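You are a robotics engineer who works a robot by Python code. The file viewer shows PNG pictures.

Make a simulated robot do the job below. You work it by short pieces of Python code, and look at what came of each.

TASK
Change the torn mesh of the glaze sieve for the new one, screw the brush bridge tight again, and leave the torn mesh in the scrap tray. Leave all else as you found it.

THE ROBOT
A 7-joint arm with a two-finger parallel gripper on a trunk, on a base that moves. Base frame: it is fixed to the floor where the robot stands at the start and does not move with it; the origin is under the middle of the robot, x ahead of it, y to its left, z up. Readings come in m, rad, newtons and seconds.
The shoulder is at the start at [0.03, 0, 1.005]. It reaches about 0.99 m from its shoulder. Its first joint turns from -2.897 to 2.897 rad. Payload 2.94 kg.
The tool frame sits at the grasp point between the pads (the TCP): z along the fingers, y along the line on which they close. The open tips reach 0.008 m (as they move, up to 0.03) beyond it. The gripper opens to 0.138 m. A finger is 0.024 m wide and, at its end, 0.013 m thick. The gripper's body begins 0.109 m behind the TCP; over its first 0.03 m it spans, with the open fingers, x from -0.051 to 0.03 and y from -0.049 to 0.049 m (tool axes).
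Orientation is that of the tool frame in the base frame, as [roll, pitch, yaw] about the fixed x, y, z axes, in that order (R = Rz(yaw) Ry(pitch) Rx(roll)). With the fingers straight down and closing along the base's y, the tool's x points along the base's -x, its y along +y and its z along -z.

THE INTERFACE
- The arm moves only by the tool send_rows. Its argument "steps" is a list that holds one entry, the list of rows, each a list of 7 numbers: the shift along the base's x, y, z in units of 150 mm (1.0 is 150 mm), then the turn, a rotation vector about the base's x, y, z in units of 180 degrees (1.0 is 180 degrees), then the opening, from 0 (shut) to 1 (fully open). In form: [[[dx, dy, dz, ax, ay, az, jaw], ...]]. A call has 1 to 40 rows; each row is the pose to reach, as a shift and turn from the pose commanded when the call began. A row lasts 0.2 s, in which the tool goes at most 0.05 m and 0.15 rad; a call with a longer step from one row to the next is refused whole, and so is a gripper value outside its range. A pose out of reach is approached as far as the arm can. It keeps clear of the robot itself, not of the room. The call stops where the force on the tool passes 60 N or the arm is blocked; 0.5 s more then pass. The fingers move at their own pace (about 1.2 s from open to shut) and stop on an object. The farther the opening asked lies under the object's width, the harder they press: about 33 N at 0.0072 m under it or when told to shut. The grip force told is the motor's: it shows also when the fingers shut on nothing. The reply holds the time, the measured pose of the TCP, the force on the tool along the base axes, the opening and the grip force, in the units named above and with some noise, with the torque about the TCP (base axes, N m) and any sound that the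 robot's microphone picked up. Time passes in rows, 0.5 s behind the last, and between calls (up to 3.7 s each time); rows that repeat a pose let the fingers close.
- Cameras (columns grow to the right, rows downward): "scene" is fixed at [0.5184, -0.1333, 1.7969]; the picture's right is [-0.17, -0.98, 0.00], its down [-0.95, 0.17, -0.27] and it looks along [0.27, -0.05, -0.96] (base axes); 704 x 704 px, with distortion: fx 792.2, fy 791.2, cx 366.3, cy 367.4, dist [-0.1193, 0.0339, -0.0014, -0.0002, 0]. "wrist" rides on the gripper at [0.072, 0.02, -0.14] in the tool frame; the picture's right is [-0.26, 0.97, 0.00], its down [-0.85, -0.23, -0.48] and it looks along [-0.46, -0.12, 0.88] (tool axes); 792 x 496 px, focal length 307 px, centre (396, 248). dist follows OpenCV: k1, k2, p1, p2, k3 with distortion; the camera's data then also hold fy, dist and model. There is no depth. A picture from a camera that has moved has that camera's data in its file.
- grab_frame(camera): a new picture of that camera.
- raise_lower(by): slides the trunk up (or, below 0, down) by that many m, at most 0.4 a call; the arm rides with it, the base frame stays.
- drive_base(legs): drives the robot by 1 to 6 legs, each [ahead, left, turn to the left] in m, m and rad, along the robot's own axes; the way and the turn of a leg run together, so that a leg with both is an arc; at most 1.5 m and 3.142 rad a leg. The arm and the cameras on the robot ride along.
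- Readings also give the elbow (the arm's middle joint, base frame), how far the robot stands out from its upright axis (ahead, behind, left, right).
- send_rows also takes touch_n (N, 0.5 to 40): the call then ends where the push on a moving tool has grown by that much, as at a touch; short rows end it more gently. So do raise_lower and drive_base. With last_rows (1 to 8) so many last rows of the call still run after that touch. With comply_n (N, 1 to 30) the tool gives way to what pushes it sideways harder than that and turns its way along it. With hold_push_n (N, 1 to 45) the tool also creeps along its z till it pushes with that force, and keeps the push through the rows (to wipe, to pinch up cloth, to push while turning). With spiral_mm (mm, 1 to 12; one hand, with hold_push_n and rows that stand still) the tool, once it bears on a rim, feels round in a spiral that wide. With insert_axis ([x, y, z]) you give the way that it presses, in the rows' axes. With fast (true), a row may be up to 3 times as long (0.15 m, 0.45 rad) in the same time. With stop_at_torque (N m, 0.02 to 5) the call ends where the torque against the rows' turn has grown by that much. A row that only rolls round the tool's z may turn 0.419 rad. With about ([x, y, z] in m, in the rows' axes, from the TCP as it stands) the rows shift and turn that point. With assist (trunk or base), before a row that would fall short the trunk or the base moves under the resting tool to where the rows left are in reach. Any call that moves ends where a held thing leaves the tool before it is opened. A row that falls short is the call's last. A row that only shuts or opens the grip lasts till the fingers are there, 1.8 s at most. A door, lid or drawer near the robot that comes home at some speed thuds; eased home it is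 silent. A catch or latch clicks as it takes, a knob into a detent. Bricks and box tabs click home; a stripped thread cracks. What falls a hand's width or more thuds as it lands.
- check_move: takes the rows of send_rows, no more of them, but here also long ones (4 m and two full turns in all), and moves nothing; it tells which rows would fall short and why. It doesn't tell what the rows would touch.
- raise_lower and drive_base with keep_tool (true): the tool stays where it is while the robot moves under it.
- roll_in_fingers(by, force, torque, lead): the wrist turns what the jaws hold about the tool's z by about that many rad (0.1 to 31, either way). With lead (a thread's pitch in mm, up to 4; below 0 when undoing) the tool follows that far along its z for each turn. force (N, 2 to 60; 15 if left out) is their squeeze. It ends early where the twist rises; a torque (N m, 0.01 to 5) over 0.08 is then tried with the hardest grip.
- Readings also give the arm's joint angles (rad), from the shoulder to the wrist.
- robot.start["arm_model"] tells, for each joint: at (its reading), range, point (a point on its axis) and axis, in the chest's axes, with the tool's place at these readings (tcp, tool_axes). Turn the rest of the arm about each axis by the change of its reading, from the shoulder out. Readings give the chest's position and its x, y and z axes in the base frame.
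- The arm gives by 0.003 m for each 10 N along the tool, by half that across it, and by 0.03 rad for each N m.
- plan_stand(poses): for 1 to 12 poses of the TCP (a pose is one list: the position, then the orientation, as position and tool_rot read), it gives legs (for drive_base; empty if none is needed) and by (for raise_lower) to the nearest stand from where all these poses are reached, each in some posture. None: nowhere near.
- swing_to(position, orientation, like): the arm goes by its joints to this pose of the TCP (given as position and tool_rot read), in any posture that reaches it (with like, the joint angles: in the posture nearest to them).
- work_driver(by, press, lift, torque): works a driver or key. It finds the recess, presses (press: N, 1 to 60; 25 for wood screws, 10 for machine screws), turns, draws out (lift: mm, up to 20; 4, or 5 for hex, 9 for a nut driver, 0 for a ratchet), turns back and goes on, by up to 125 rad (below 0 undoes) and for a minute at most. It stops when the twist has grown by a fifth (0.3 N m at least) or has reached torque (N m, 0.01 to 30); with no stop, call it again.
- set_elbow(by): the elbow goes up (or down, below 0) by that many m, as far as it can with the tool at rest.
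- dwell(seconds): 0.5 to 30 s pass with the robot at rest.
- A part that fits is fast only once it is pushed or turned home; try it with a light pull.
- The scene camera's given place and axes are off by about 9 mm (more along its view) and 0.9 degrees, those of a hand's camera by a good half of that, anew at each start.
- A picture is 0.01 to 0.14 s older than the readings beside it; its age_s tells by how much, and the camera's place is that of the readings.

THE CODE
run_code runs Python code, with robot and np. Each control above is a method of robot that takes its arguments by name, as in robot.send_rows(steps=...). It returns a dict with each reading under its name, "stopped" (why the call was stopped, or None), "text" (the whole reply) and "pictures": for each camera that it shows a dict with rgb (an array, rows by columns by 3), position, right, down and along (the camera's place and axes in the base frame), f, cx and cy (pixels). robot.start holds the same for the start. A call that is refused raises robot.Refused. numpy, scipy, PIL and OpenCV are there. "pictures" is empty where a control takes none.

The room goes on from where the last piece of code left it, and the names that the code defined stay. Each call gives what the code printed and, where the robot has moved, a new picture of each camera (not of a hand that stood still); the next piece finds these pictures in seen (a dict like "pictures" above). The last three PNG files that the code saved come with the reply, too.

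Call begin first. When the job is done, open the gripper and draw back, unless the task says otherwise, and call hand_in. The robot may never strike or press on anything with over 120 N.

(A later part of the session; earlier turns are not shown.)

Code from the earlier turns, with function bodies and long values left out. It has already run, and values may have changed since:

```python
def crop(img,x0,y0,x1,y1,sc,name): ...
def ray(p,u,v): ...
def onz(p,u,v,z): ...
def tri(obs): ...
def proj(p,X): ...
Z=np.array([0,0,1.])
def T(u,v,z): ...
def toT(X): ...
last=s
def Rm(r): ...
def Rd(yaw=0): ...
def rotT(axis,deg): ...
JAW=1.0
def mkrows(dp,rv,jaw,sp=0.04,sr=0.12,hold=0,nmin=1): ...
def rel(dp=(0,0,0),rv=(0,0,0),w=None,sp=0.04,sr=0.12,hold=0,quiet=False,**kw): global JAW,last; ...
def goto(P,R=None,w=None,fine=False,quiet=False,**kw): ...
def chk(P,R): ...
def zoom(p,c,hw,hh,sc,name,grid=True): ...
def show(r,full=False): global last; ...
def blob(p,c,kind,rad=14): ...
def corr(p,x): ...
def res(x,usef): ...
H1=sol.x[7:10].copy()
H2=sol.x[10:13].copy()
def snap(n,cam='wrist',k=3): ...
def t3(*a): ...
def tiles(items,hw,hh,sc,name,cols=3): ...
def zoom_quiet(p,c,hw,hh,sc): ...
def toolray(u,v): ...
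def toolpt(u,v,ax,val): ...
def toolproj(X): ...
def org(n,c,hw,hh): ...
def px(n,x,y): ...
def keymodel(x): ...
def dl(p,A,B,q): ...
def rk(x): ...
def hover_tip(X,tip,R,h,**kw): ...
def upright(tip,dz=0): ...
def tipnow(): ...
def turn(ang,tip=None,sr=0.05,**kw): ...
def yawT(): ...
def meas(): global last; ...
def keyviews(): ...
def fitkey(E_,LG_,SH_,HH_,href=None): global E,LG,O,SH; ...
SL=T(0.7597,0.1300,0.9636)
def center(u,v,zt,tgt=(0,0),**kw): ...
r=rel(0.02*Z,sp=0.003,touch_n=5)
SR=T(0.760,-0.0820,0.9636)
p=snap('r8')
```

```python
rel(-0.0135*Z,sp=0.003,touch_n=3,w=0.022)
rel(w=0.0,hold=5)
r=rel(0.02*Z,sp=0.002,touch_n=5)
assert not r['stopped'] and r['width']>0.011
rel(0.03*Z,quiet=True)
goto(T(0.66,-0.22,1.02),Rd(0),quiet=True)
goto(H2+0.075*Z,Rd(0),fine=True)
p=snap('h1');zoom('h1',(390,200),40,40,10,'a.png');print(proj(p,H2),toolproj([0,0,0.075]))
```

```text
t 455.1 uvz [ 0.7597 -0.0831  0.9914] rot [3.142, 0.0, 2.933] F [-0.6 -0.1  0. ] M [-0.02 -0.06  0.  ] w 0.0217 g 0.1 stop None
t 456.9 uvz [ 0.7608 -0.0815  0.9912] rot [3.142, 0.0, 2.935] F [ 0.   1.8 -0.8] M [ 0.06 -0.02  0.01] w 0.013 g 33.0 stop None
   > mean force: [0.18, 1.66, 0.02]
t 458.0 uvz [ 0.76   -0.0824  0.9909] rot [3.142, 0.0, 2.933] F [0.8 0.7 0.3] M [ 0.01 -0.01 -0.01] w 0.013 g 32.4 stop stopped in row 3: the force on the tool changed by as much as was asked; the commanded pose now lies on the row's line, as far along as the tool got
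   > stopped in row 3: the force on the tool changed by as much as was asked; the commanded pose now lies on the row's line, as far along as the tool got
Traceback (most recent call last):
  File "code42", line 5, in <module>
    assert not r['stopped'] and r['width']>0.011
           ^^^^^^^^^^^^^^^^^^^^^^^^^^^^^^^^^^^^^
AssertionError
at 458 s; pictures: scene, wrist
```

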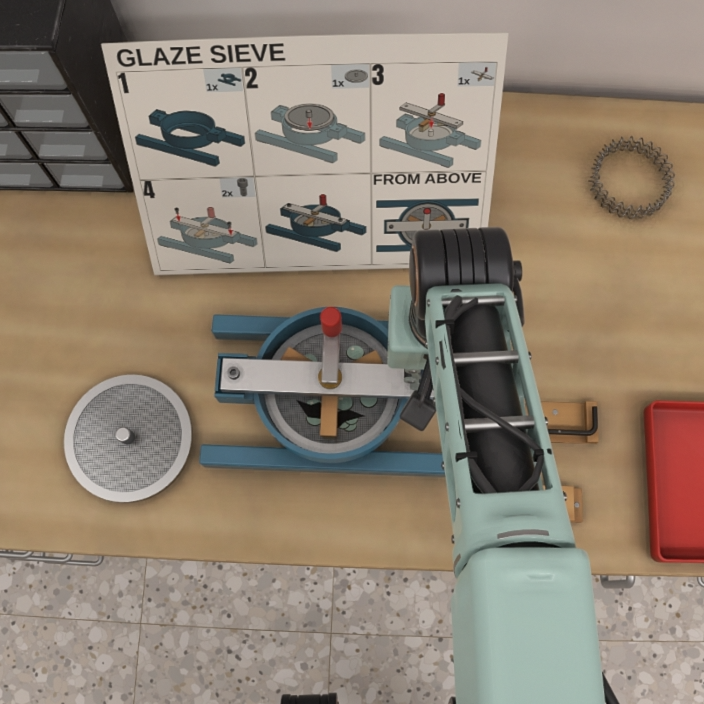

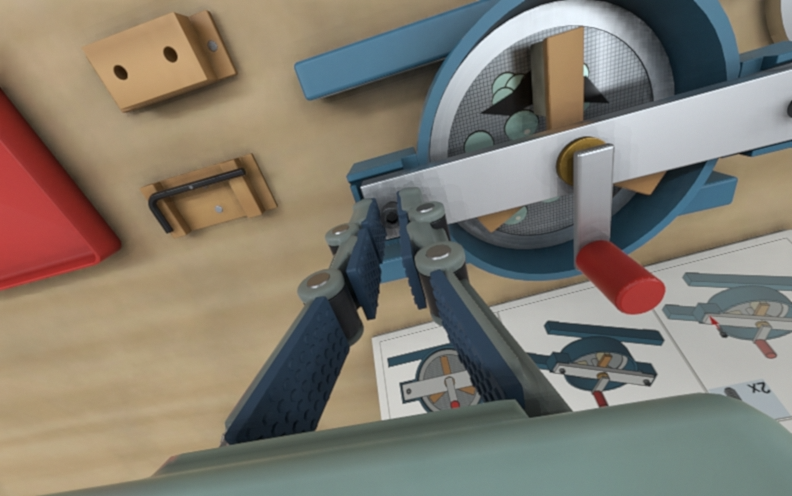

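```python
def roll(**kw):
    global JAW
    r=robot.roll_in_fingers(**kw);show(r)
    JAW=0.0 if r['grip_force']>5 else r['width']/0.138
    return r
r=roll(by=-8,force=15,lead=-1.25)
if r['stopped'] and 'come off' in r['stopped']:
    r=rel(0.02*Z,sp=0.002,touch_n=5)
p=snap('r9');zoom('r9',(390,210),40,40,10,'a.png')
```

```text
t 465.6 uvz [ 0.76   -0.0821  0.9977] rot [-3.142, -0.003, -0.038] F [-0.  -0.3 -0.6] M [-0.    0.01  0.  ] w 0.013 g 34.0 stop it has come off its thread and is still held
   > fingers rolled: -3.316
   > strokes: 2
   > stopped: it has come off its thread and is still held
t 468.6 uvz [ 0.7599 -0.0825  1.0162] rot [-3.142, -0.003, -0.038] F [-0.4  0.  -1. ] M [ 0.01  0.02 -0.02] w 0.013 g 32.9 stop None
a.png origin 350 170 scale 10
at 469 s; pictures: scene, wrist, a.png
```

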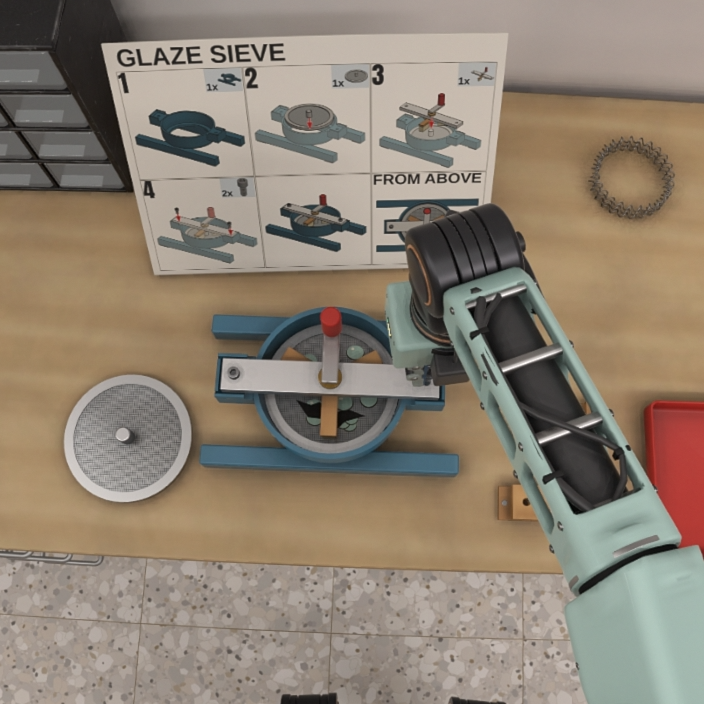

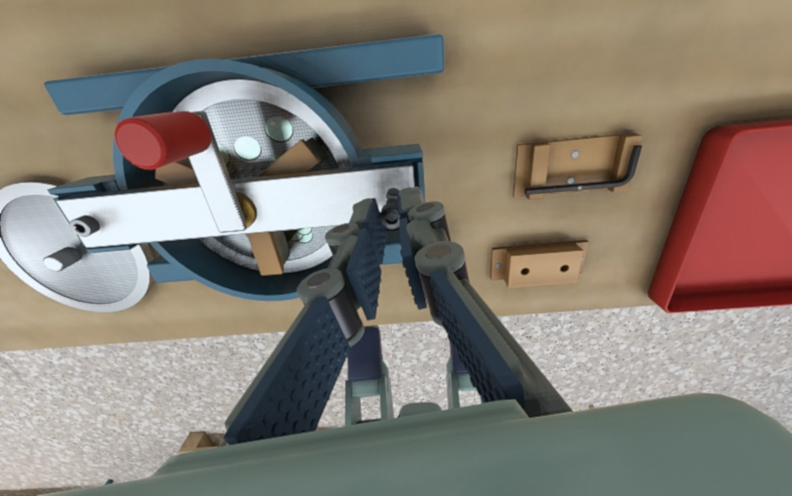

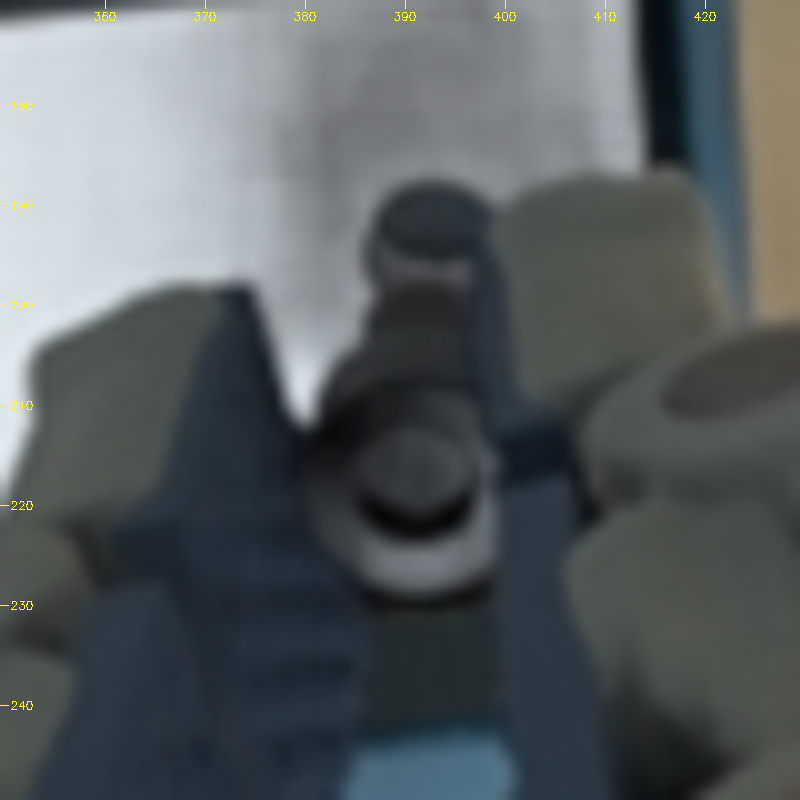

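```python
print(toolpt(391,217.8,2,0.022))
rel(0.02*Z,quiet=True)
goto(T(0.68,-0.2,1.03),Rd(90),quiet=True)
goto(H2+0.12*Z,Rd(0),quiet=True)
goto(H2+0.075*Z,Rd(0),fine=True)
p=snap('h1');zoom('h1',(390,200),40,40,10,'a.png');print(proj(p,H2),toolproj([0,0,0.075]))
```

```text
[-0.0006  0.      0.022 ]
t 477.4 uvz [ 0.6391 -0.2464  0.9559] rot [3.136, 0.0, 2.933] F [0.2 0.8 0.6] M [-0.01 -0.02  0.02] w 0.013 g 32.6 stop None
a.png origin 350 160 scale 10
[393.9909 190.4844] [392.0863 187.4894]
at 477 s; pictures: scene, wrist, a.png
```

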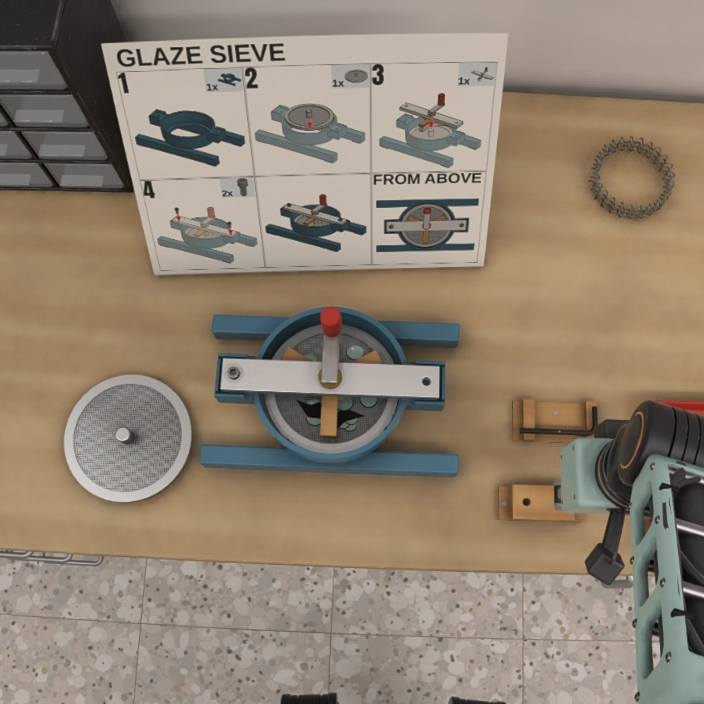

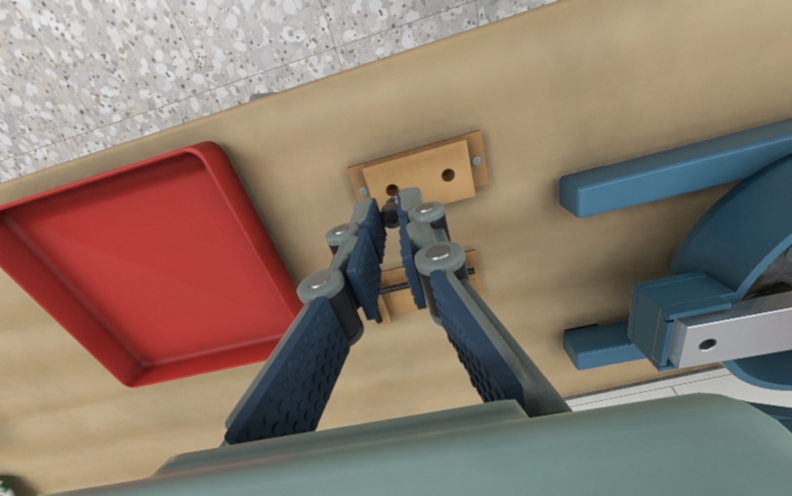

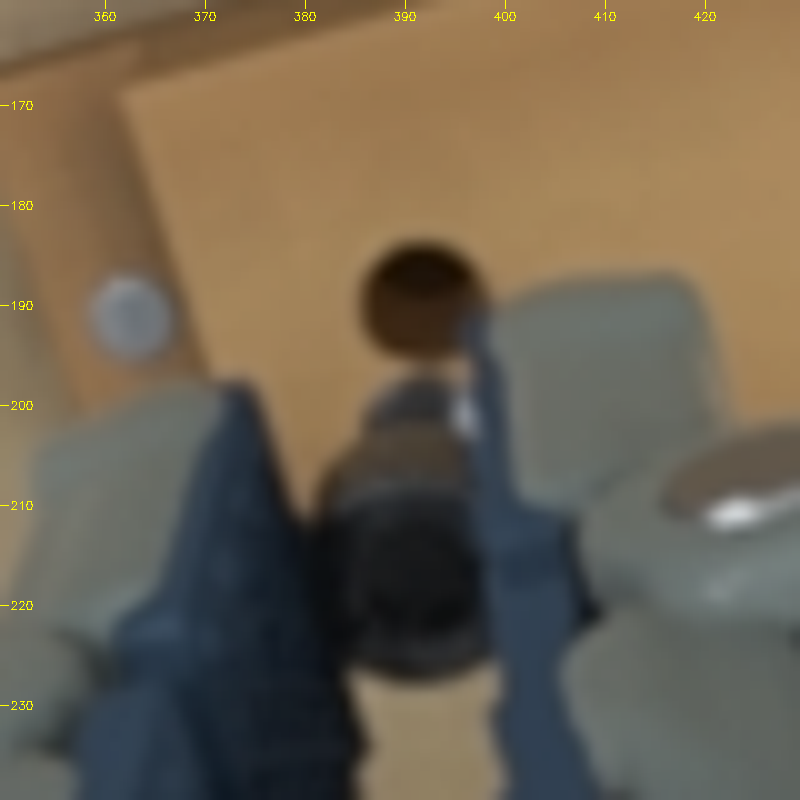

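```python
center(391.8,189.7,0.074,tgt=(-0.0006,0))
rel(-0.022*Z,sp=0.01,quiet=True)
r=rel(-0.027*Z,sp=0.0015,touch_n=2.5)
p=snap('h2');zoom('h2',(390,205),40,40,10,'a.png')
```

```text
shift tool [-0.0006 -0.0005 -0.    ]
t 478.1 uvz [ 0.6392 -0.2466  0.9559] rot [3.136, 0.0, 2.933] F [ 0.  -0.7 -0.5] M [ 0.01 -0.01 -0.01] w 0.013 g 32.8 stop None
   > mean force: [-0.32, 0.01, -0.35]
t 482.8 uvz [ 0.6386 -0.2468  0.9124] rot [3.136, 0.0, 2.933] F [ 0.3 -0.1 -0.5] M [ 0.01  0.   -0.01] w 0.013 g 32.5 stop stopped in row 16: the force on the tool changed by as much as was asked; the commanded pose now lies on the row's line, as far along as the tool got
   > stopped in row 16: the force on the tool changed by as much as was asked; the commanded pose now lies on the row's line, as far along as the tool got
a.png origin 350 165 scale 10
at 483 s; pictures: scene, wrist, a.png
```

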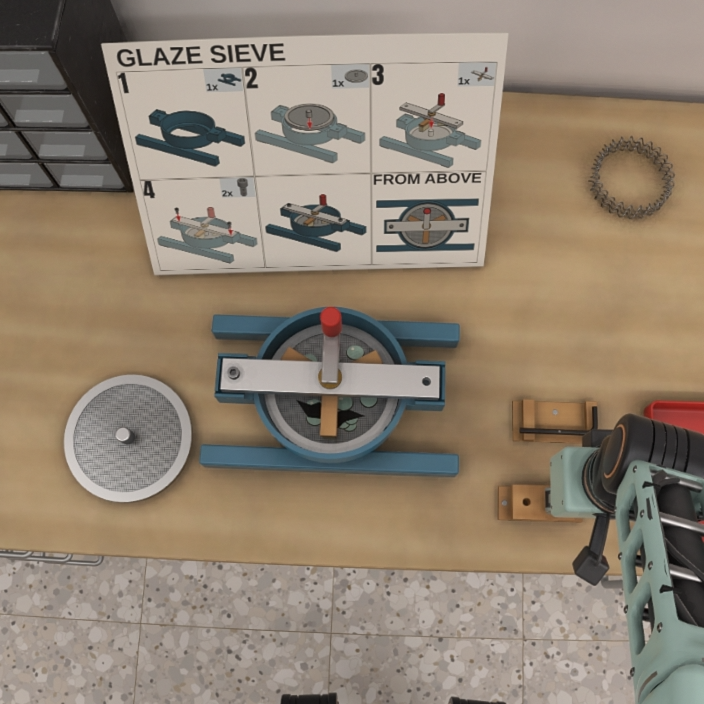

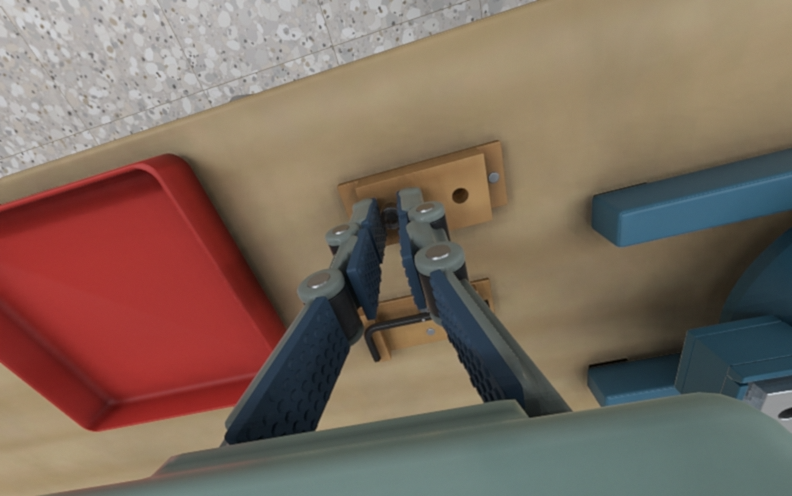

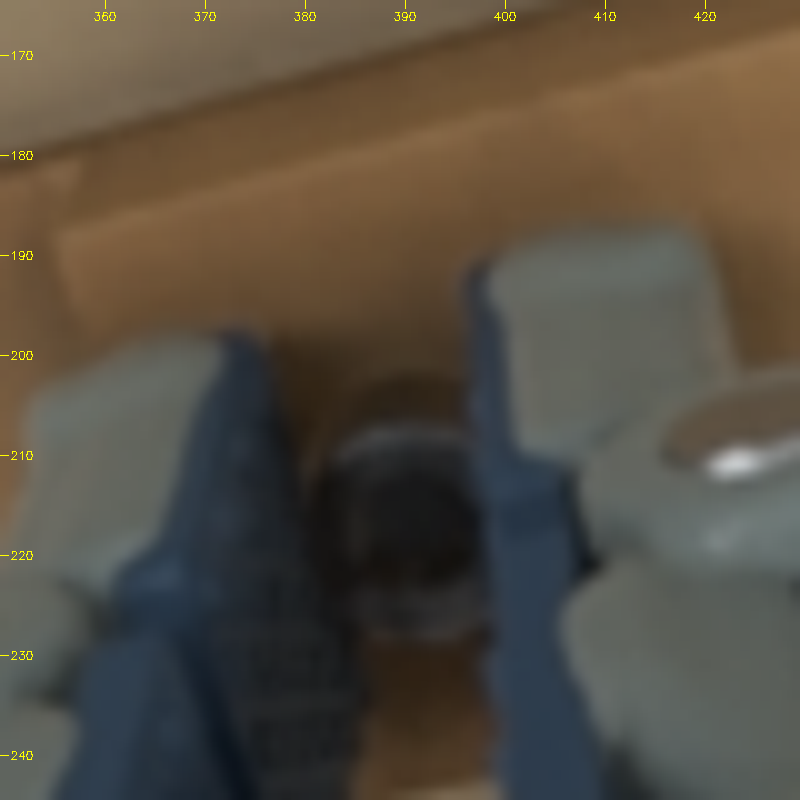

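```python
rel(w=0.024,hold=3,quiet=True)
rel(0.03*Z,sp=0.01,quiet=True)
goto(T(0.65,-0.22,1.07),Rd(0),quiet=True)
goto(T(0.72,0.13,1.07),Rd(0),quiet=True)
goto(SL+0.07*Z,Rd(0),quiet=True)
goto(SL+0.035*Z,Rd(0),fine=True)
p=snap('l2');zoom('l2',(390,210),40,40,10,'a.png');print(proj(p,SL),toolproj([0,0,0.034]))
```

```text
t 490.5 uvz [0.7602 0.1318 0.9981] rot [-3.139, 0.002, 2.928] F [0.5 0.  0.5] M [0.02 0.04 0.04] w 0.0238 g 0.1 stop None
a.png origin 350 170 scale 10
[389.1173 209.2624] [391.0402 208.8147]
at 490 s; pictures: scene, wrist, a.png
```

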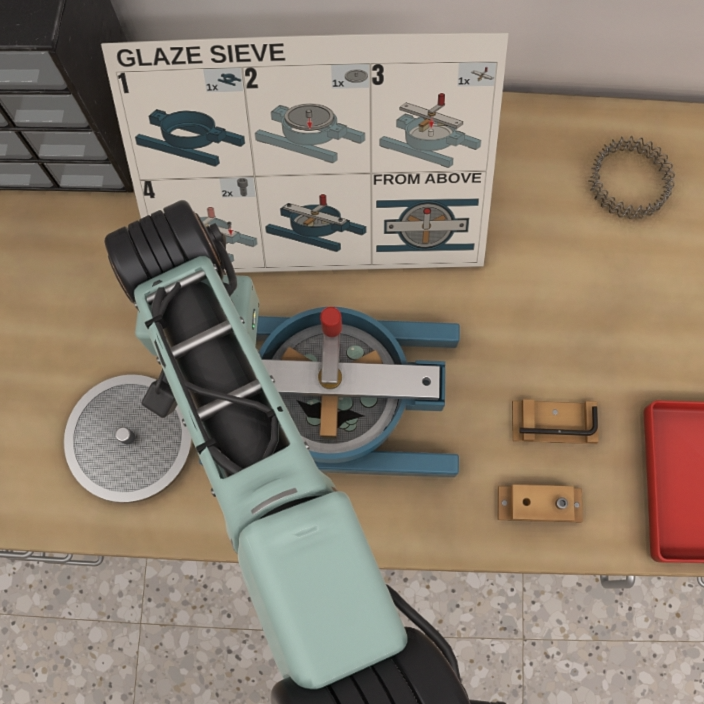

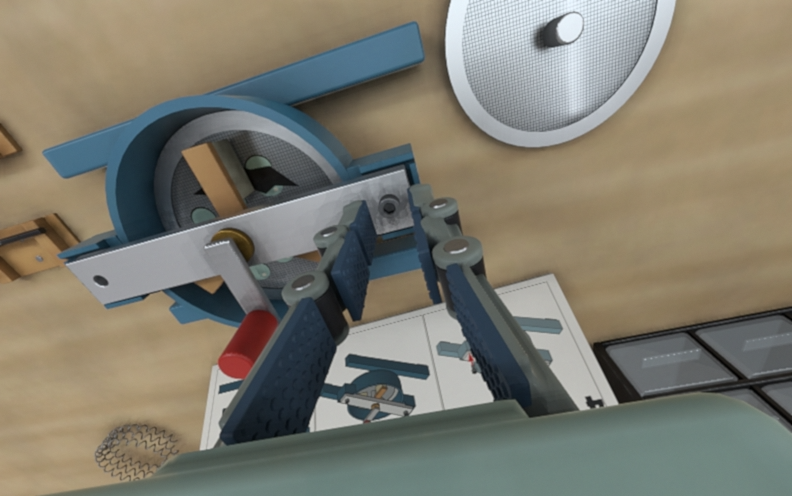

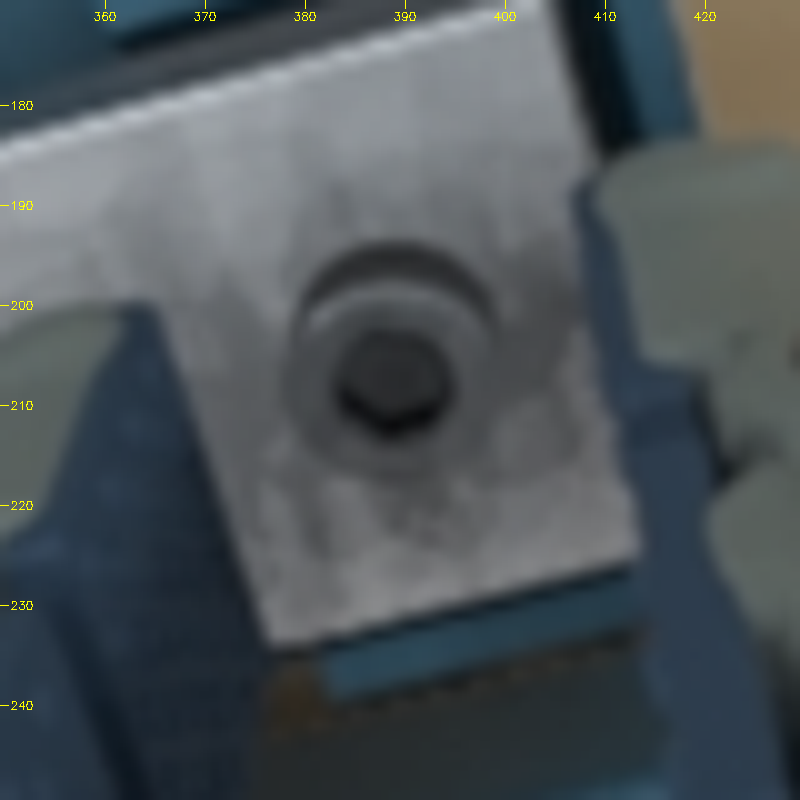

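```python
center(388.8,207.6,0.034,w=0.022)
r=rel(-0.02*Z,sp=0.001,touch_n=2.5)
r=rel(0.0015*Z,hold=2)
for i in range(3):
    r=roll(by=-20,force=15,lead=-1.25)
    if r['stopped']: break
if r['stopped'] and 'come off' in r['stopped']:
    r=rel(0.02*Z,sp=0.002,touch_n=5)
p=snap('l3');zoom('l3',(390,210),40,40,10,'a.png')
```

```text
shift tool [ 0.0011 -0.0011  0.    ]
t 491.2 uvz [0.7583 0.1296 0.9993] rot [-3.139, 0.002, 2.928] F [-0.6  0.2 -0.1] M [-0.01 -0.01 -0.03] w 0.0217 g 0.1 stop None
   > mean force: [0.11, -0.14, -0.05]
t 494.8 uvz [0.7594 0.1317 0.9859] rot [-3.139, 0.002, 2.928] F [ 0.4 -0.2  1.2] M [ 0.   -0.01 -0.02] w 0.0217 g 0.0 stop stopped in row 16: the force on the tool changed by as much as was asked; the commanded pose now lies on the row's line, as far along as the tool got
   > stopped in row 16: the force on the tool changed by as much as was asked; the commanded pose now lies on the row's line, as far along as the tool got
t 495.5 uvz [0.759  0.1304 0.9879] rot [-3.139, 0.002, 2.928] F [0.9 0.3 0.2] M [0.05 0.01 0.01] w 0.0217 g 0.1 stop None
   > mean force: [0.1, -0.1, -0.06]
t 564.4 uvz [0.7593 0.1302 0.9911] rot [3.127, 0.002, 0.138] F [0.5 0.6 0.6] M [ 0.02 -0.03  0.  ] w 0.0214 g 0.1 stop None
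   > mean force: [0.03, -0.14, 0.2]
   > fingers rolled: -19.199
   > strokes: 7
t 602.6 uvz [0.76   0.13   0.9989] rot [3.127, -0.001, 0.14] F [ 1.1 -0.6  0.3] M [-0.01  0.05  0.  ] w 0.0127 g 32.8 stop it has come off its thread and is still held
   > fingers rolled: -9.425
   > strokes: 4
   > stopped: it has come off its thread and is still held
t 605.0 uvz [0.76   0.13   1.0182] rot [3.127, -0.001, 0.14] F [-1.   0.3 -1.1] M [ 0.01 -0.02  0.01] w 0.0127 g 33.1 stop None
a.png origin 350 170 scale 10
at 605 s; pictures: scene, wrist, a.png
```

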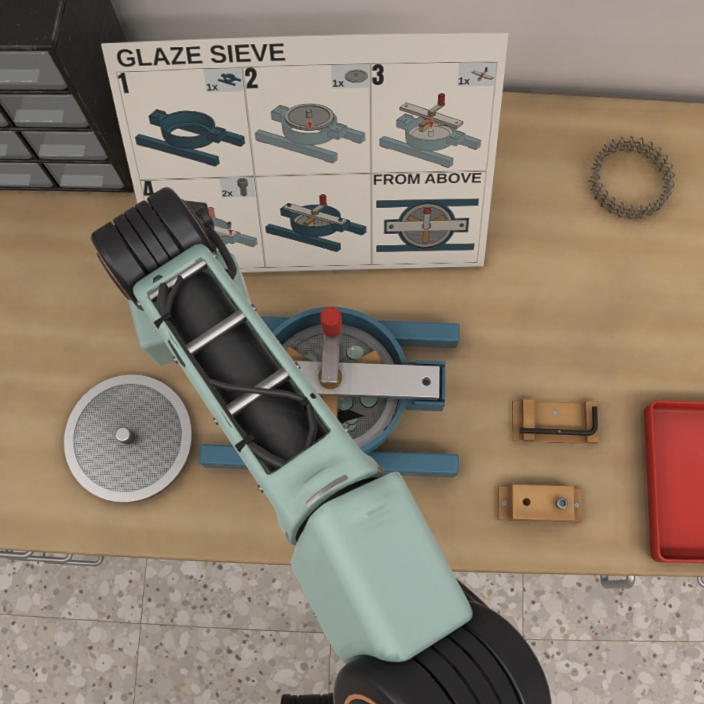

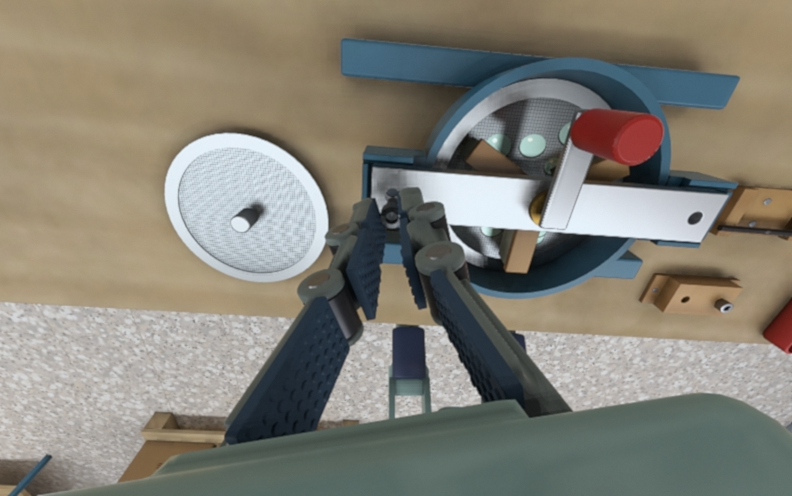

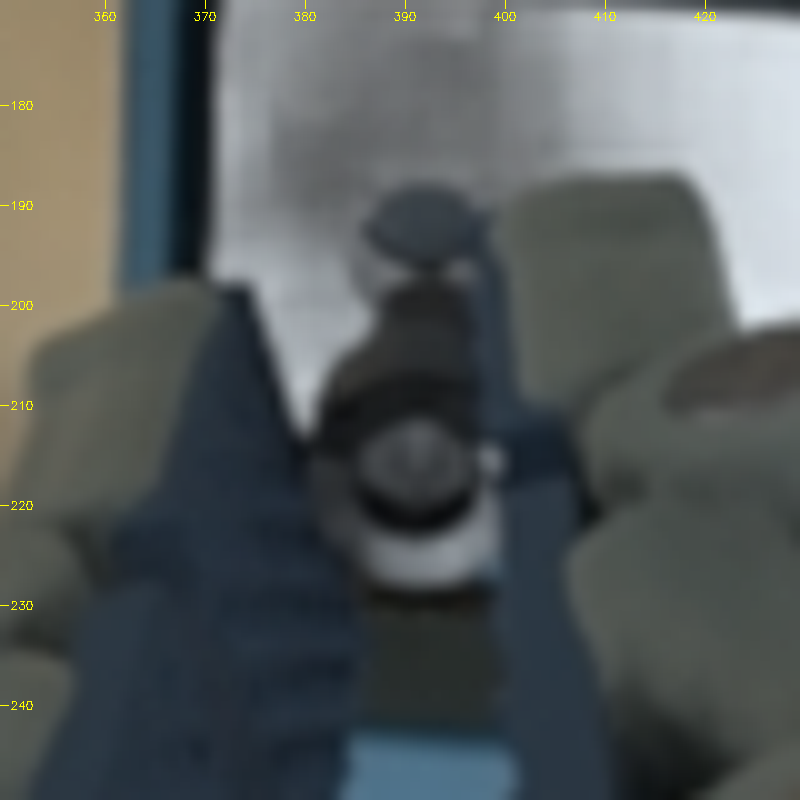

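```python
rel(0.07*Z,quiet=True)
goto(T(0.70,0.05,1.09),Rd(90),quiet=True)
goto(T(0.65,-0.2,1.08),Rd(0),quiet=True)
goto(H1+0.12*Z,Rd(0),quiet=True)
goto(H1+0.075*Z,Rd(0),fine=True)
p=snap('h3');zoom('h3',(390,200),40,40,10,'a.png');print(proj(p,H1),toolproj([0,0,0.075]))
```

```text
t 615.1 uvz [ 0.6382 -0.207   0.9571] rot [-3.14, -0.002, 2.933] F [-0.3 -0.3  0.4] M [-0.05  0.02  0.  ] w 0.0127 g 32.2 stop None
a.png origin 350 160 scale 10
[394.4706 188.0821] [392.0863 187.4894]
at 615 s; pictures: scene, wrist, a.png
```

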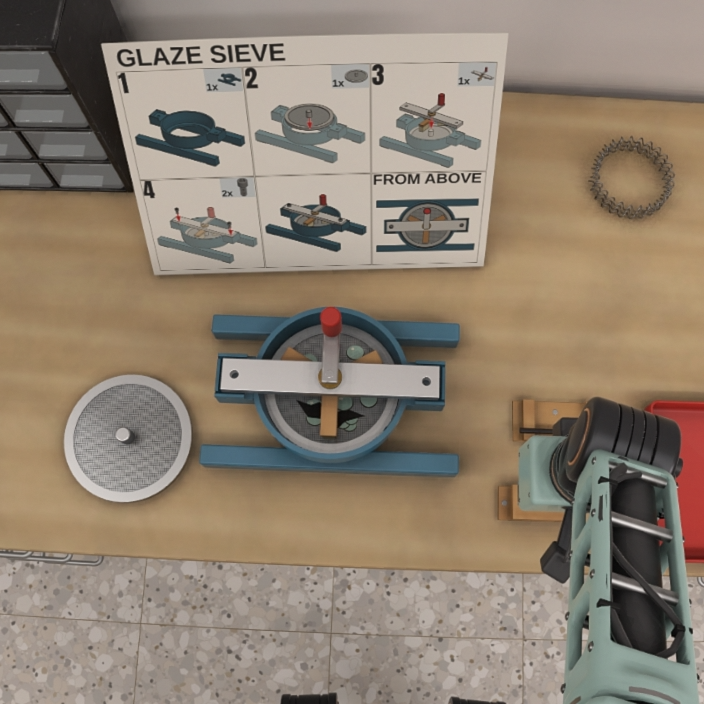

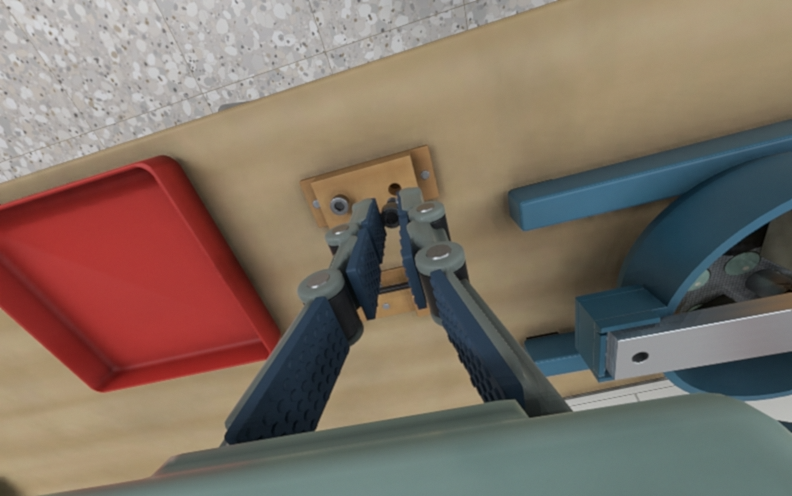

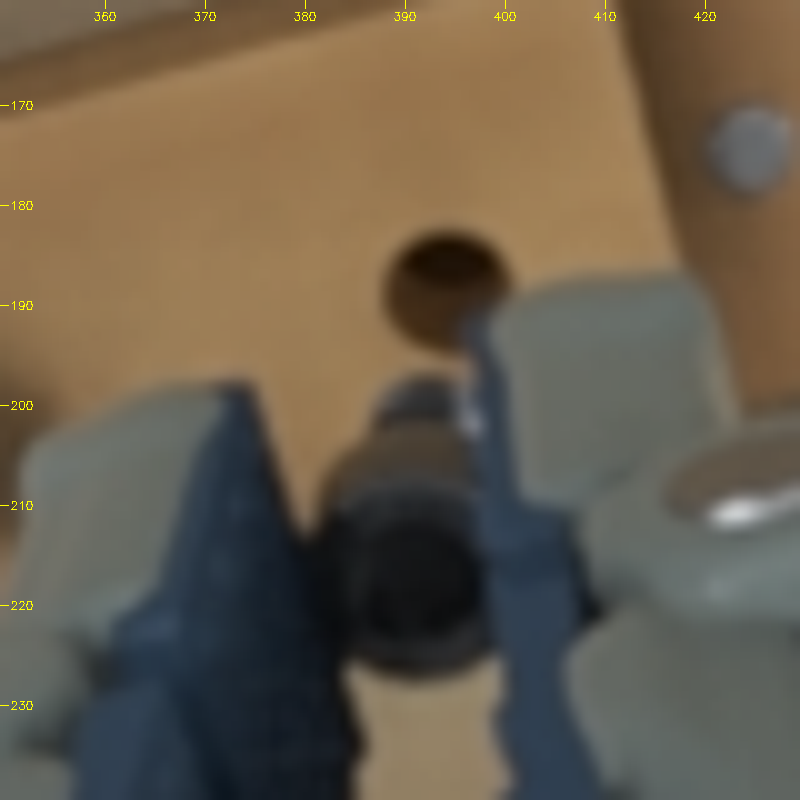

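```python
center(394.3,188.6,0.075,tgt=(-0.0003,0))
rel(-0.022*Z,sp=0.01,quiet=True)
r=rel(-0.027*Z,sp=0.0015,touch_n=2.5)
assert r['position'][2]<0.916
rel(w=0.022,hold=3,quiet=True)
rel(0.03*Z,sp=0.01,quiet=True)
goto(T(0.65,-0.2,1.08),Rd(0),quiet=True)
goto(T(0.74,0.06,1.08),Rd(-90),w=0.06,quiet=True)
goto(T(0.7595,0.056,1.06),Rd(-90),hold=3)
p=snap('b0');zoom('b0',(400,220),150,130,4,'a.png')
print('near brush tip',t3('s2',569,102,'s3',399,160) ,t3('s2',543,105,'s3',377,164))
```

```text
shift tool [-0.0009  0.0013 -0.    ]
t 615.8 uvz [ 0.6414 -0.2057  0.9576] rot [-3.14, -0.002, 2.935] F [ 0.4 -0.4 -0.1] M [ 0.   -0.01 -0.06] w 0.0127 g 33.1 stop None
   > mean force: [-0.32, 0.26, 0.16]
t 620.5 uvz [ 0.6407 -0.206   0.9136] rot [-3.14, -0.002, 2.935] F [ 1.  -0.4  0.6] M [-0.02  0.04  0.03] w 0.0127 g 32.8 stop stopped in row 16: the force on the tool changed by as much as was asked; the commanded pose now lies on the row's line, as far along as the tool got
   > stopped in row 16: the force on the tool changed by as much as was asked; the commanded pose now lies on the row's line, as far along as the tool got
t 628.0 uvz [0.7592 0.0574 1.0611] rot [3.139, -0.001, 1.356] F [0.8 0.5 0. ] M [ 0.03 -0.05 -0.03] w 0.0594 g 0.0 stop None
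   > mean force: [0.2, 0.25, -0.07]
a.png origin 250 90 scale 4
near brush tip (array([0.6986, 0.035 , 0.9329]), [0.0002, 0.0002]) (array([0.6953, 0.0153, 0.9378]), [0.0006, 0.0006])
at 628 s; pictures: scene, wrist, a.png
```

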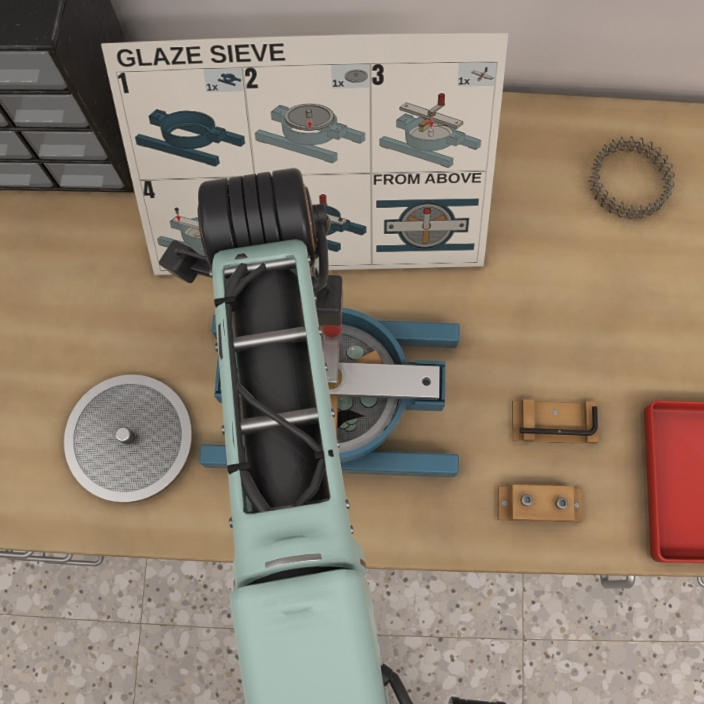

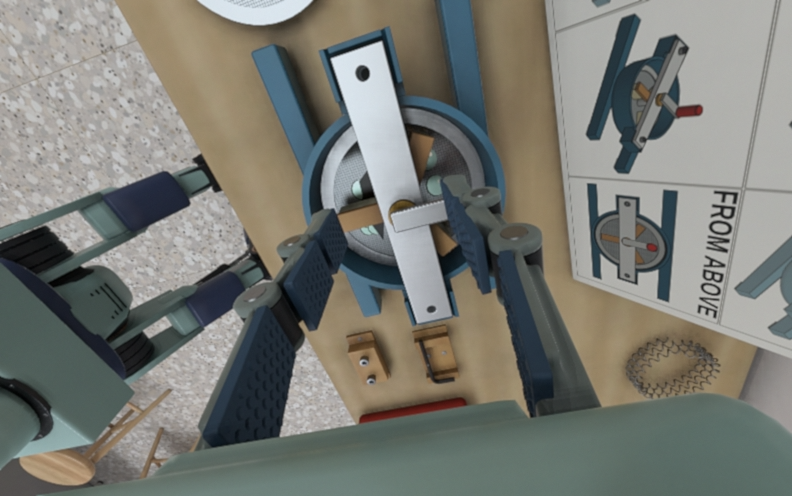

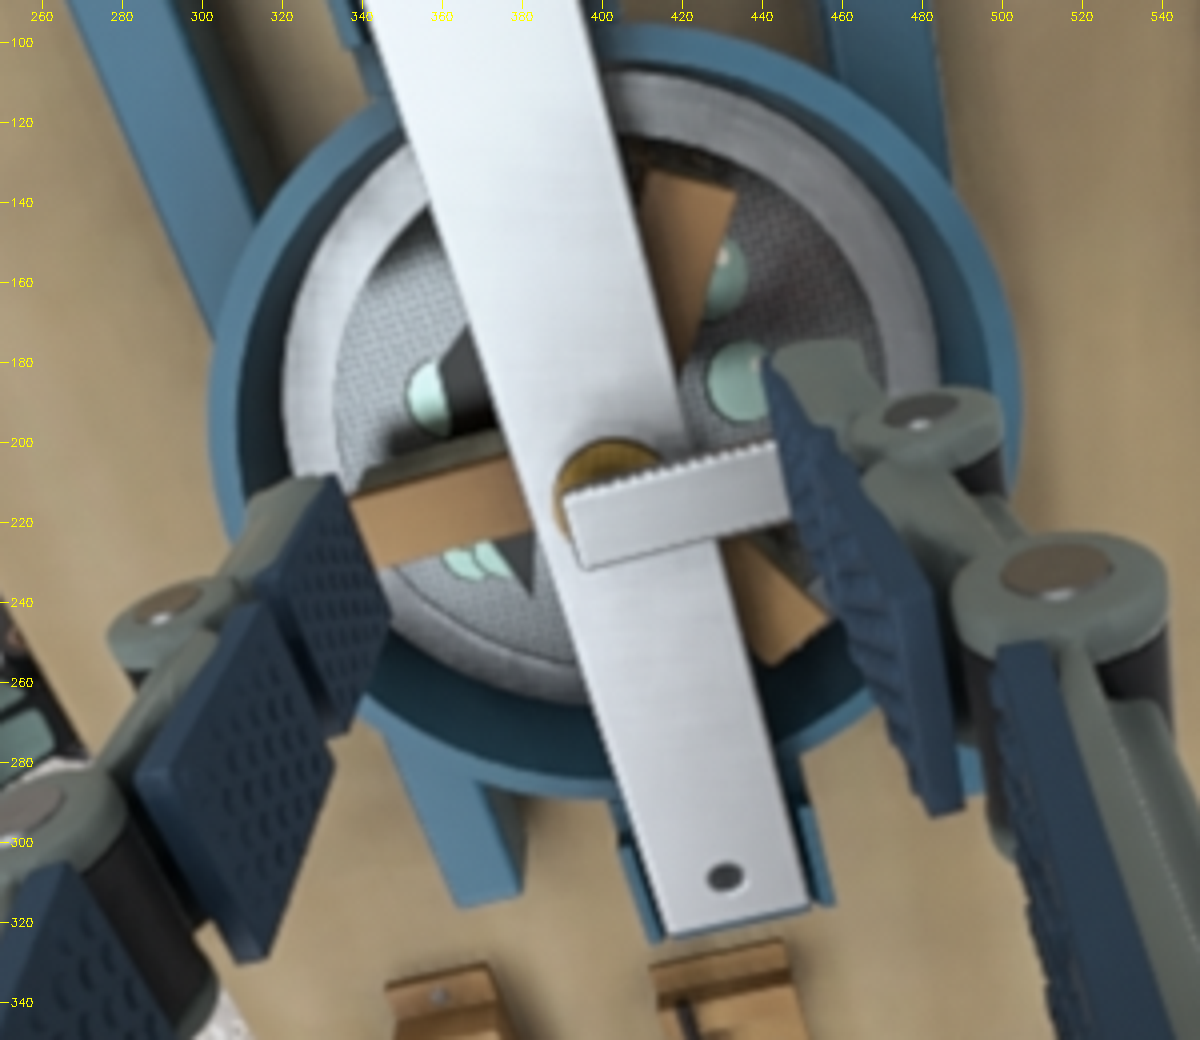

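```python
PB=T(0.7595,0.0545,0.9715)
chk(T(0.855,-0.235,0.93),Rd(-90))
goto(PB+0.06*Z,Rd(-90),w=0.052,fine=True)
r=goto(PB,Rd(-90),sp=0.004,touch_n=3)
p=snap('b1');zoom('b1',(400,220),150,130,4,'a.png')
```

```text
every row is in reach
t 629.4 uvz [0.7587 0.0541 1.0302] rot [-3.136, 0.002, 1.356] F [ 0.4 -0.4  0.4] M [0.04 0.05 0.01] w 0.0516 g 0.1 stop None
t 632.8 uvz [0.7588 0.0553 0.9739] rot [-3.141, -0.005, 1.356] F [-0.7  0.1 -0.5] M [0.02 0.   0.  ] w 0.0516 g 0.1 stop None
a.png origin 250 90 scale 4
at 633 s; pictures: scene, wrist, a.png
```

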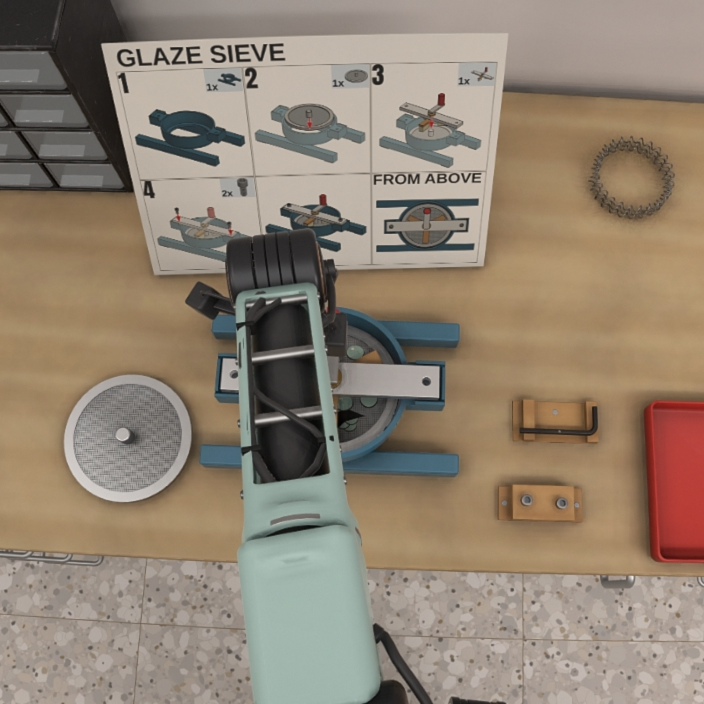

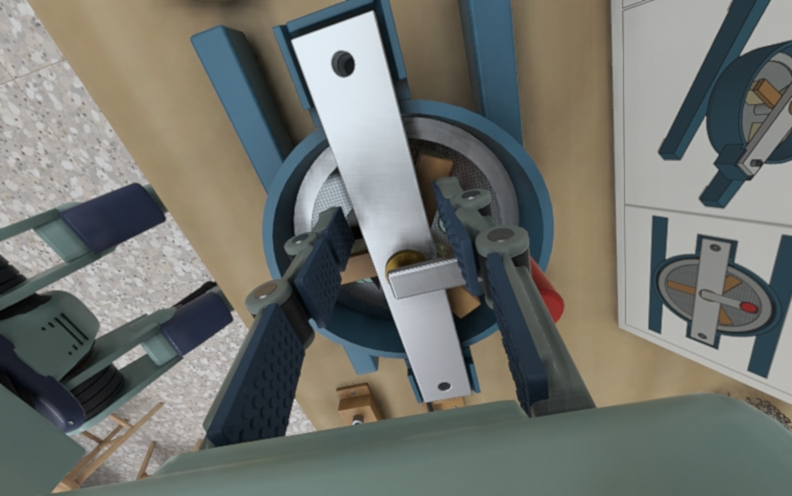

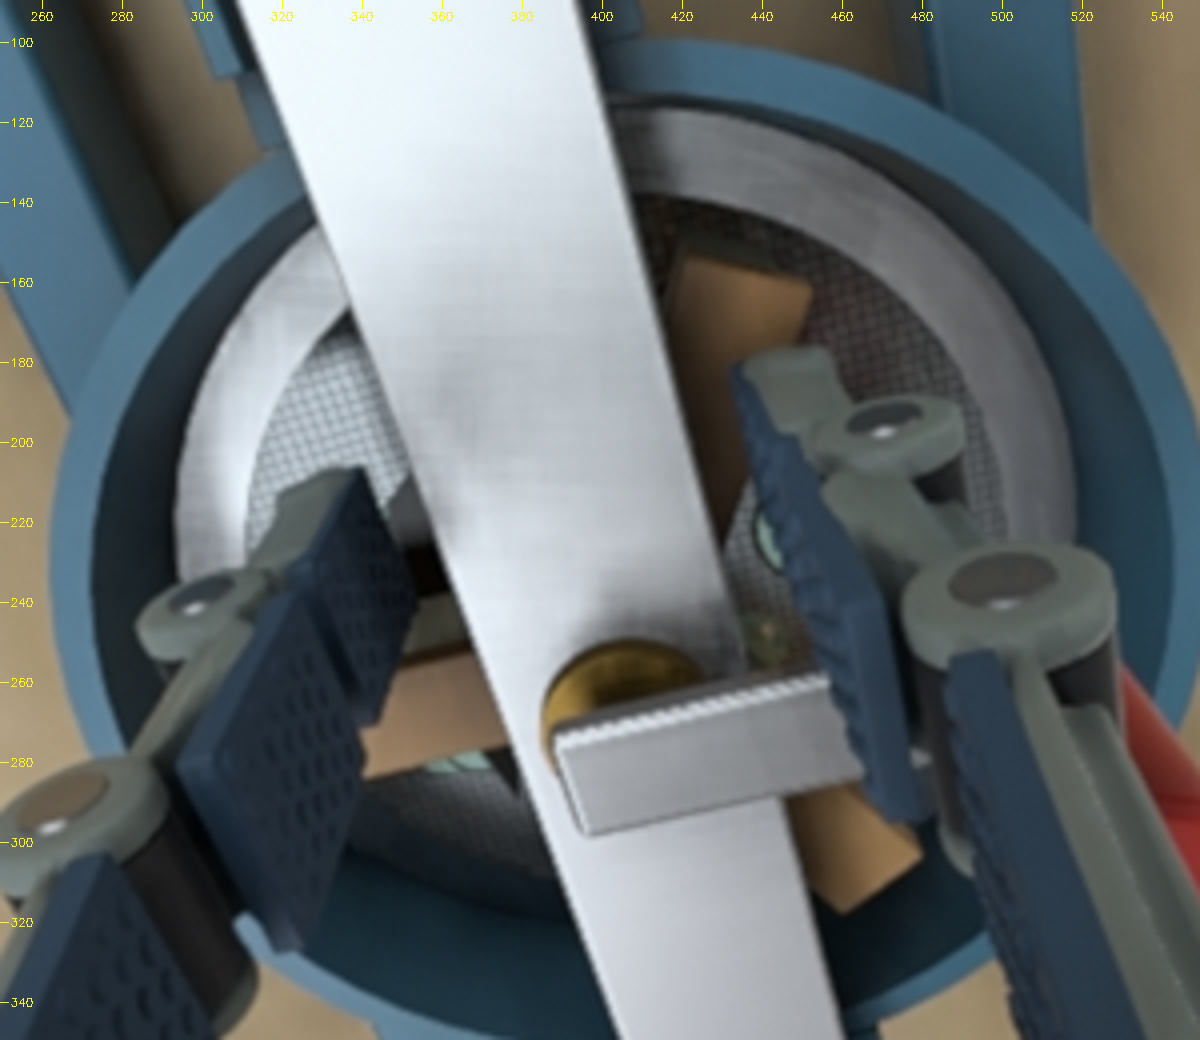

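```python
rel(-0.001*Z,w=0.042,hold=2,quiet=True)
rel(w=0.02,hold=5)
BR_PICK=(np.array(last['position']),Rm(last))
snap('b2')
r=rel(0.010*Z,sp=0.002,touch_n=12)
r=rel(hold=4)
p=snap('b3')
tiles([('b2',(400,248)),('b3',(400,248))],160,248,2,'a.png',2)
```

```text
t 635.3 uvz [0.7592 0.0555 0.9741] rot [3.138, -0.006, 1.357] F [ 0.8 -0.3  3. ] M [0.03 0.1  0.  ] w 0.036 g 32.6 stop None
   > mean force: [0.77, 0.09, 2.73]
t 636.8 uvz [0.7594 0.0539 0.9808] rot [3.14, -0.01, 1.358] F [ 0.1 -1.2 -5.6] M [ 0.12  0.02 -0.01] w 0.036 g 32.6 stop None
t 637.9 uvz [0.7594 0.0538 0.9809] rot [3.14, -0.01, 1.358] F [ 0.  -0.2 -4. ] M [ 0.12 -0.02  0.  ] w 0.036 g 32.9 stop None
   > mean force: [-0.19, -0.2, -4.43]
at 638 s; pictures: scene, wrist, _z.png, a.png
```

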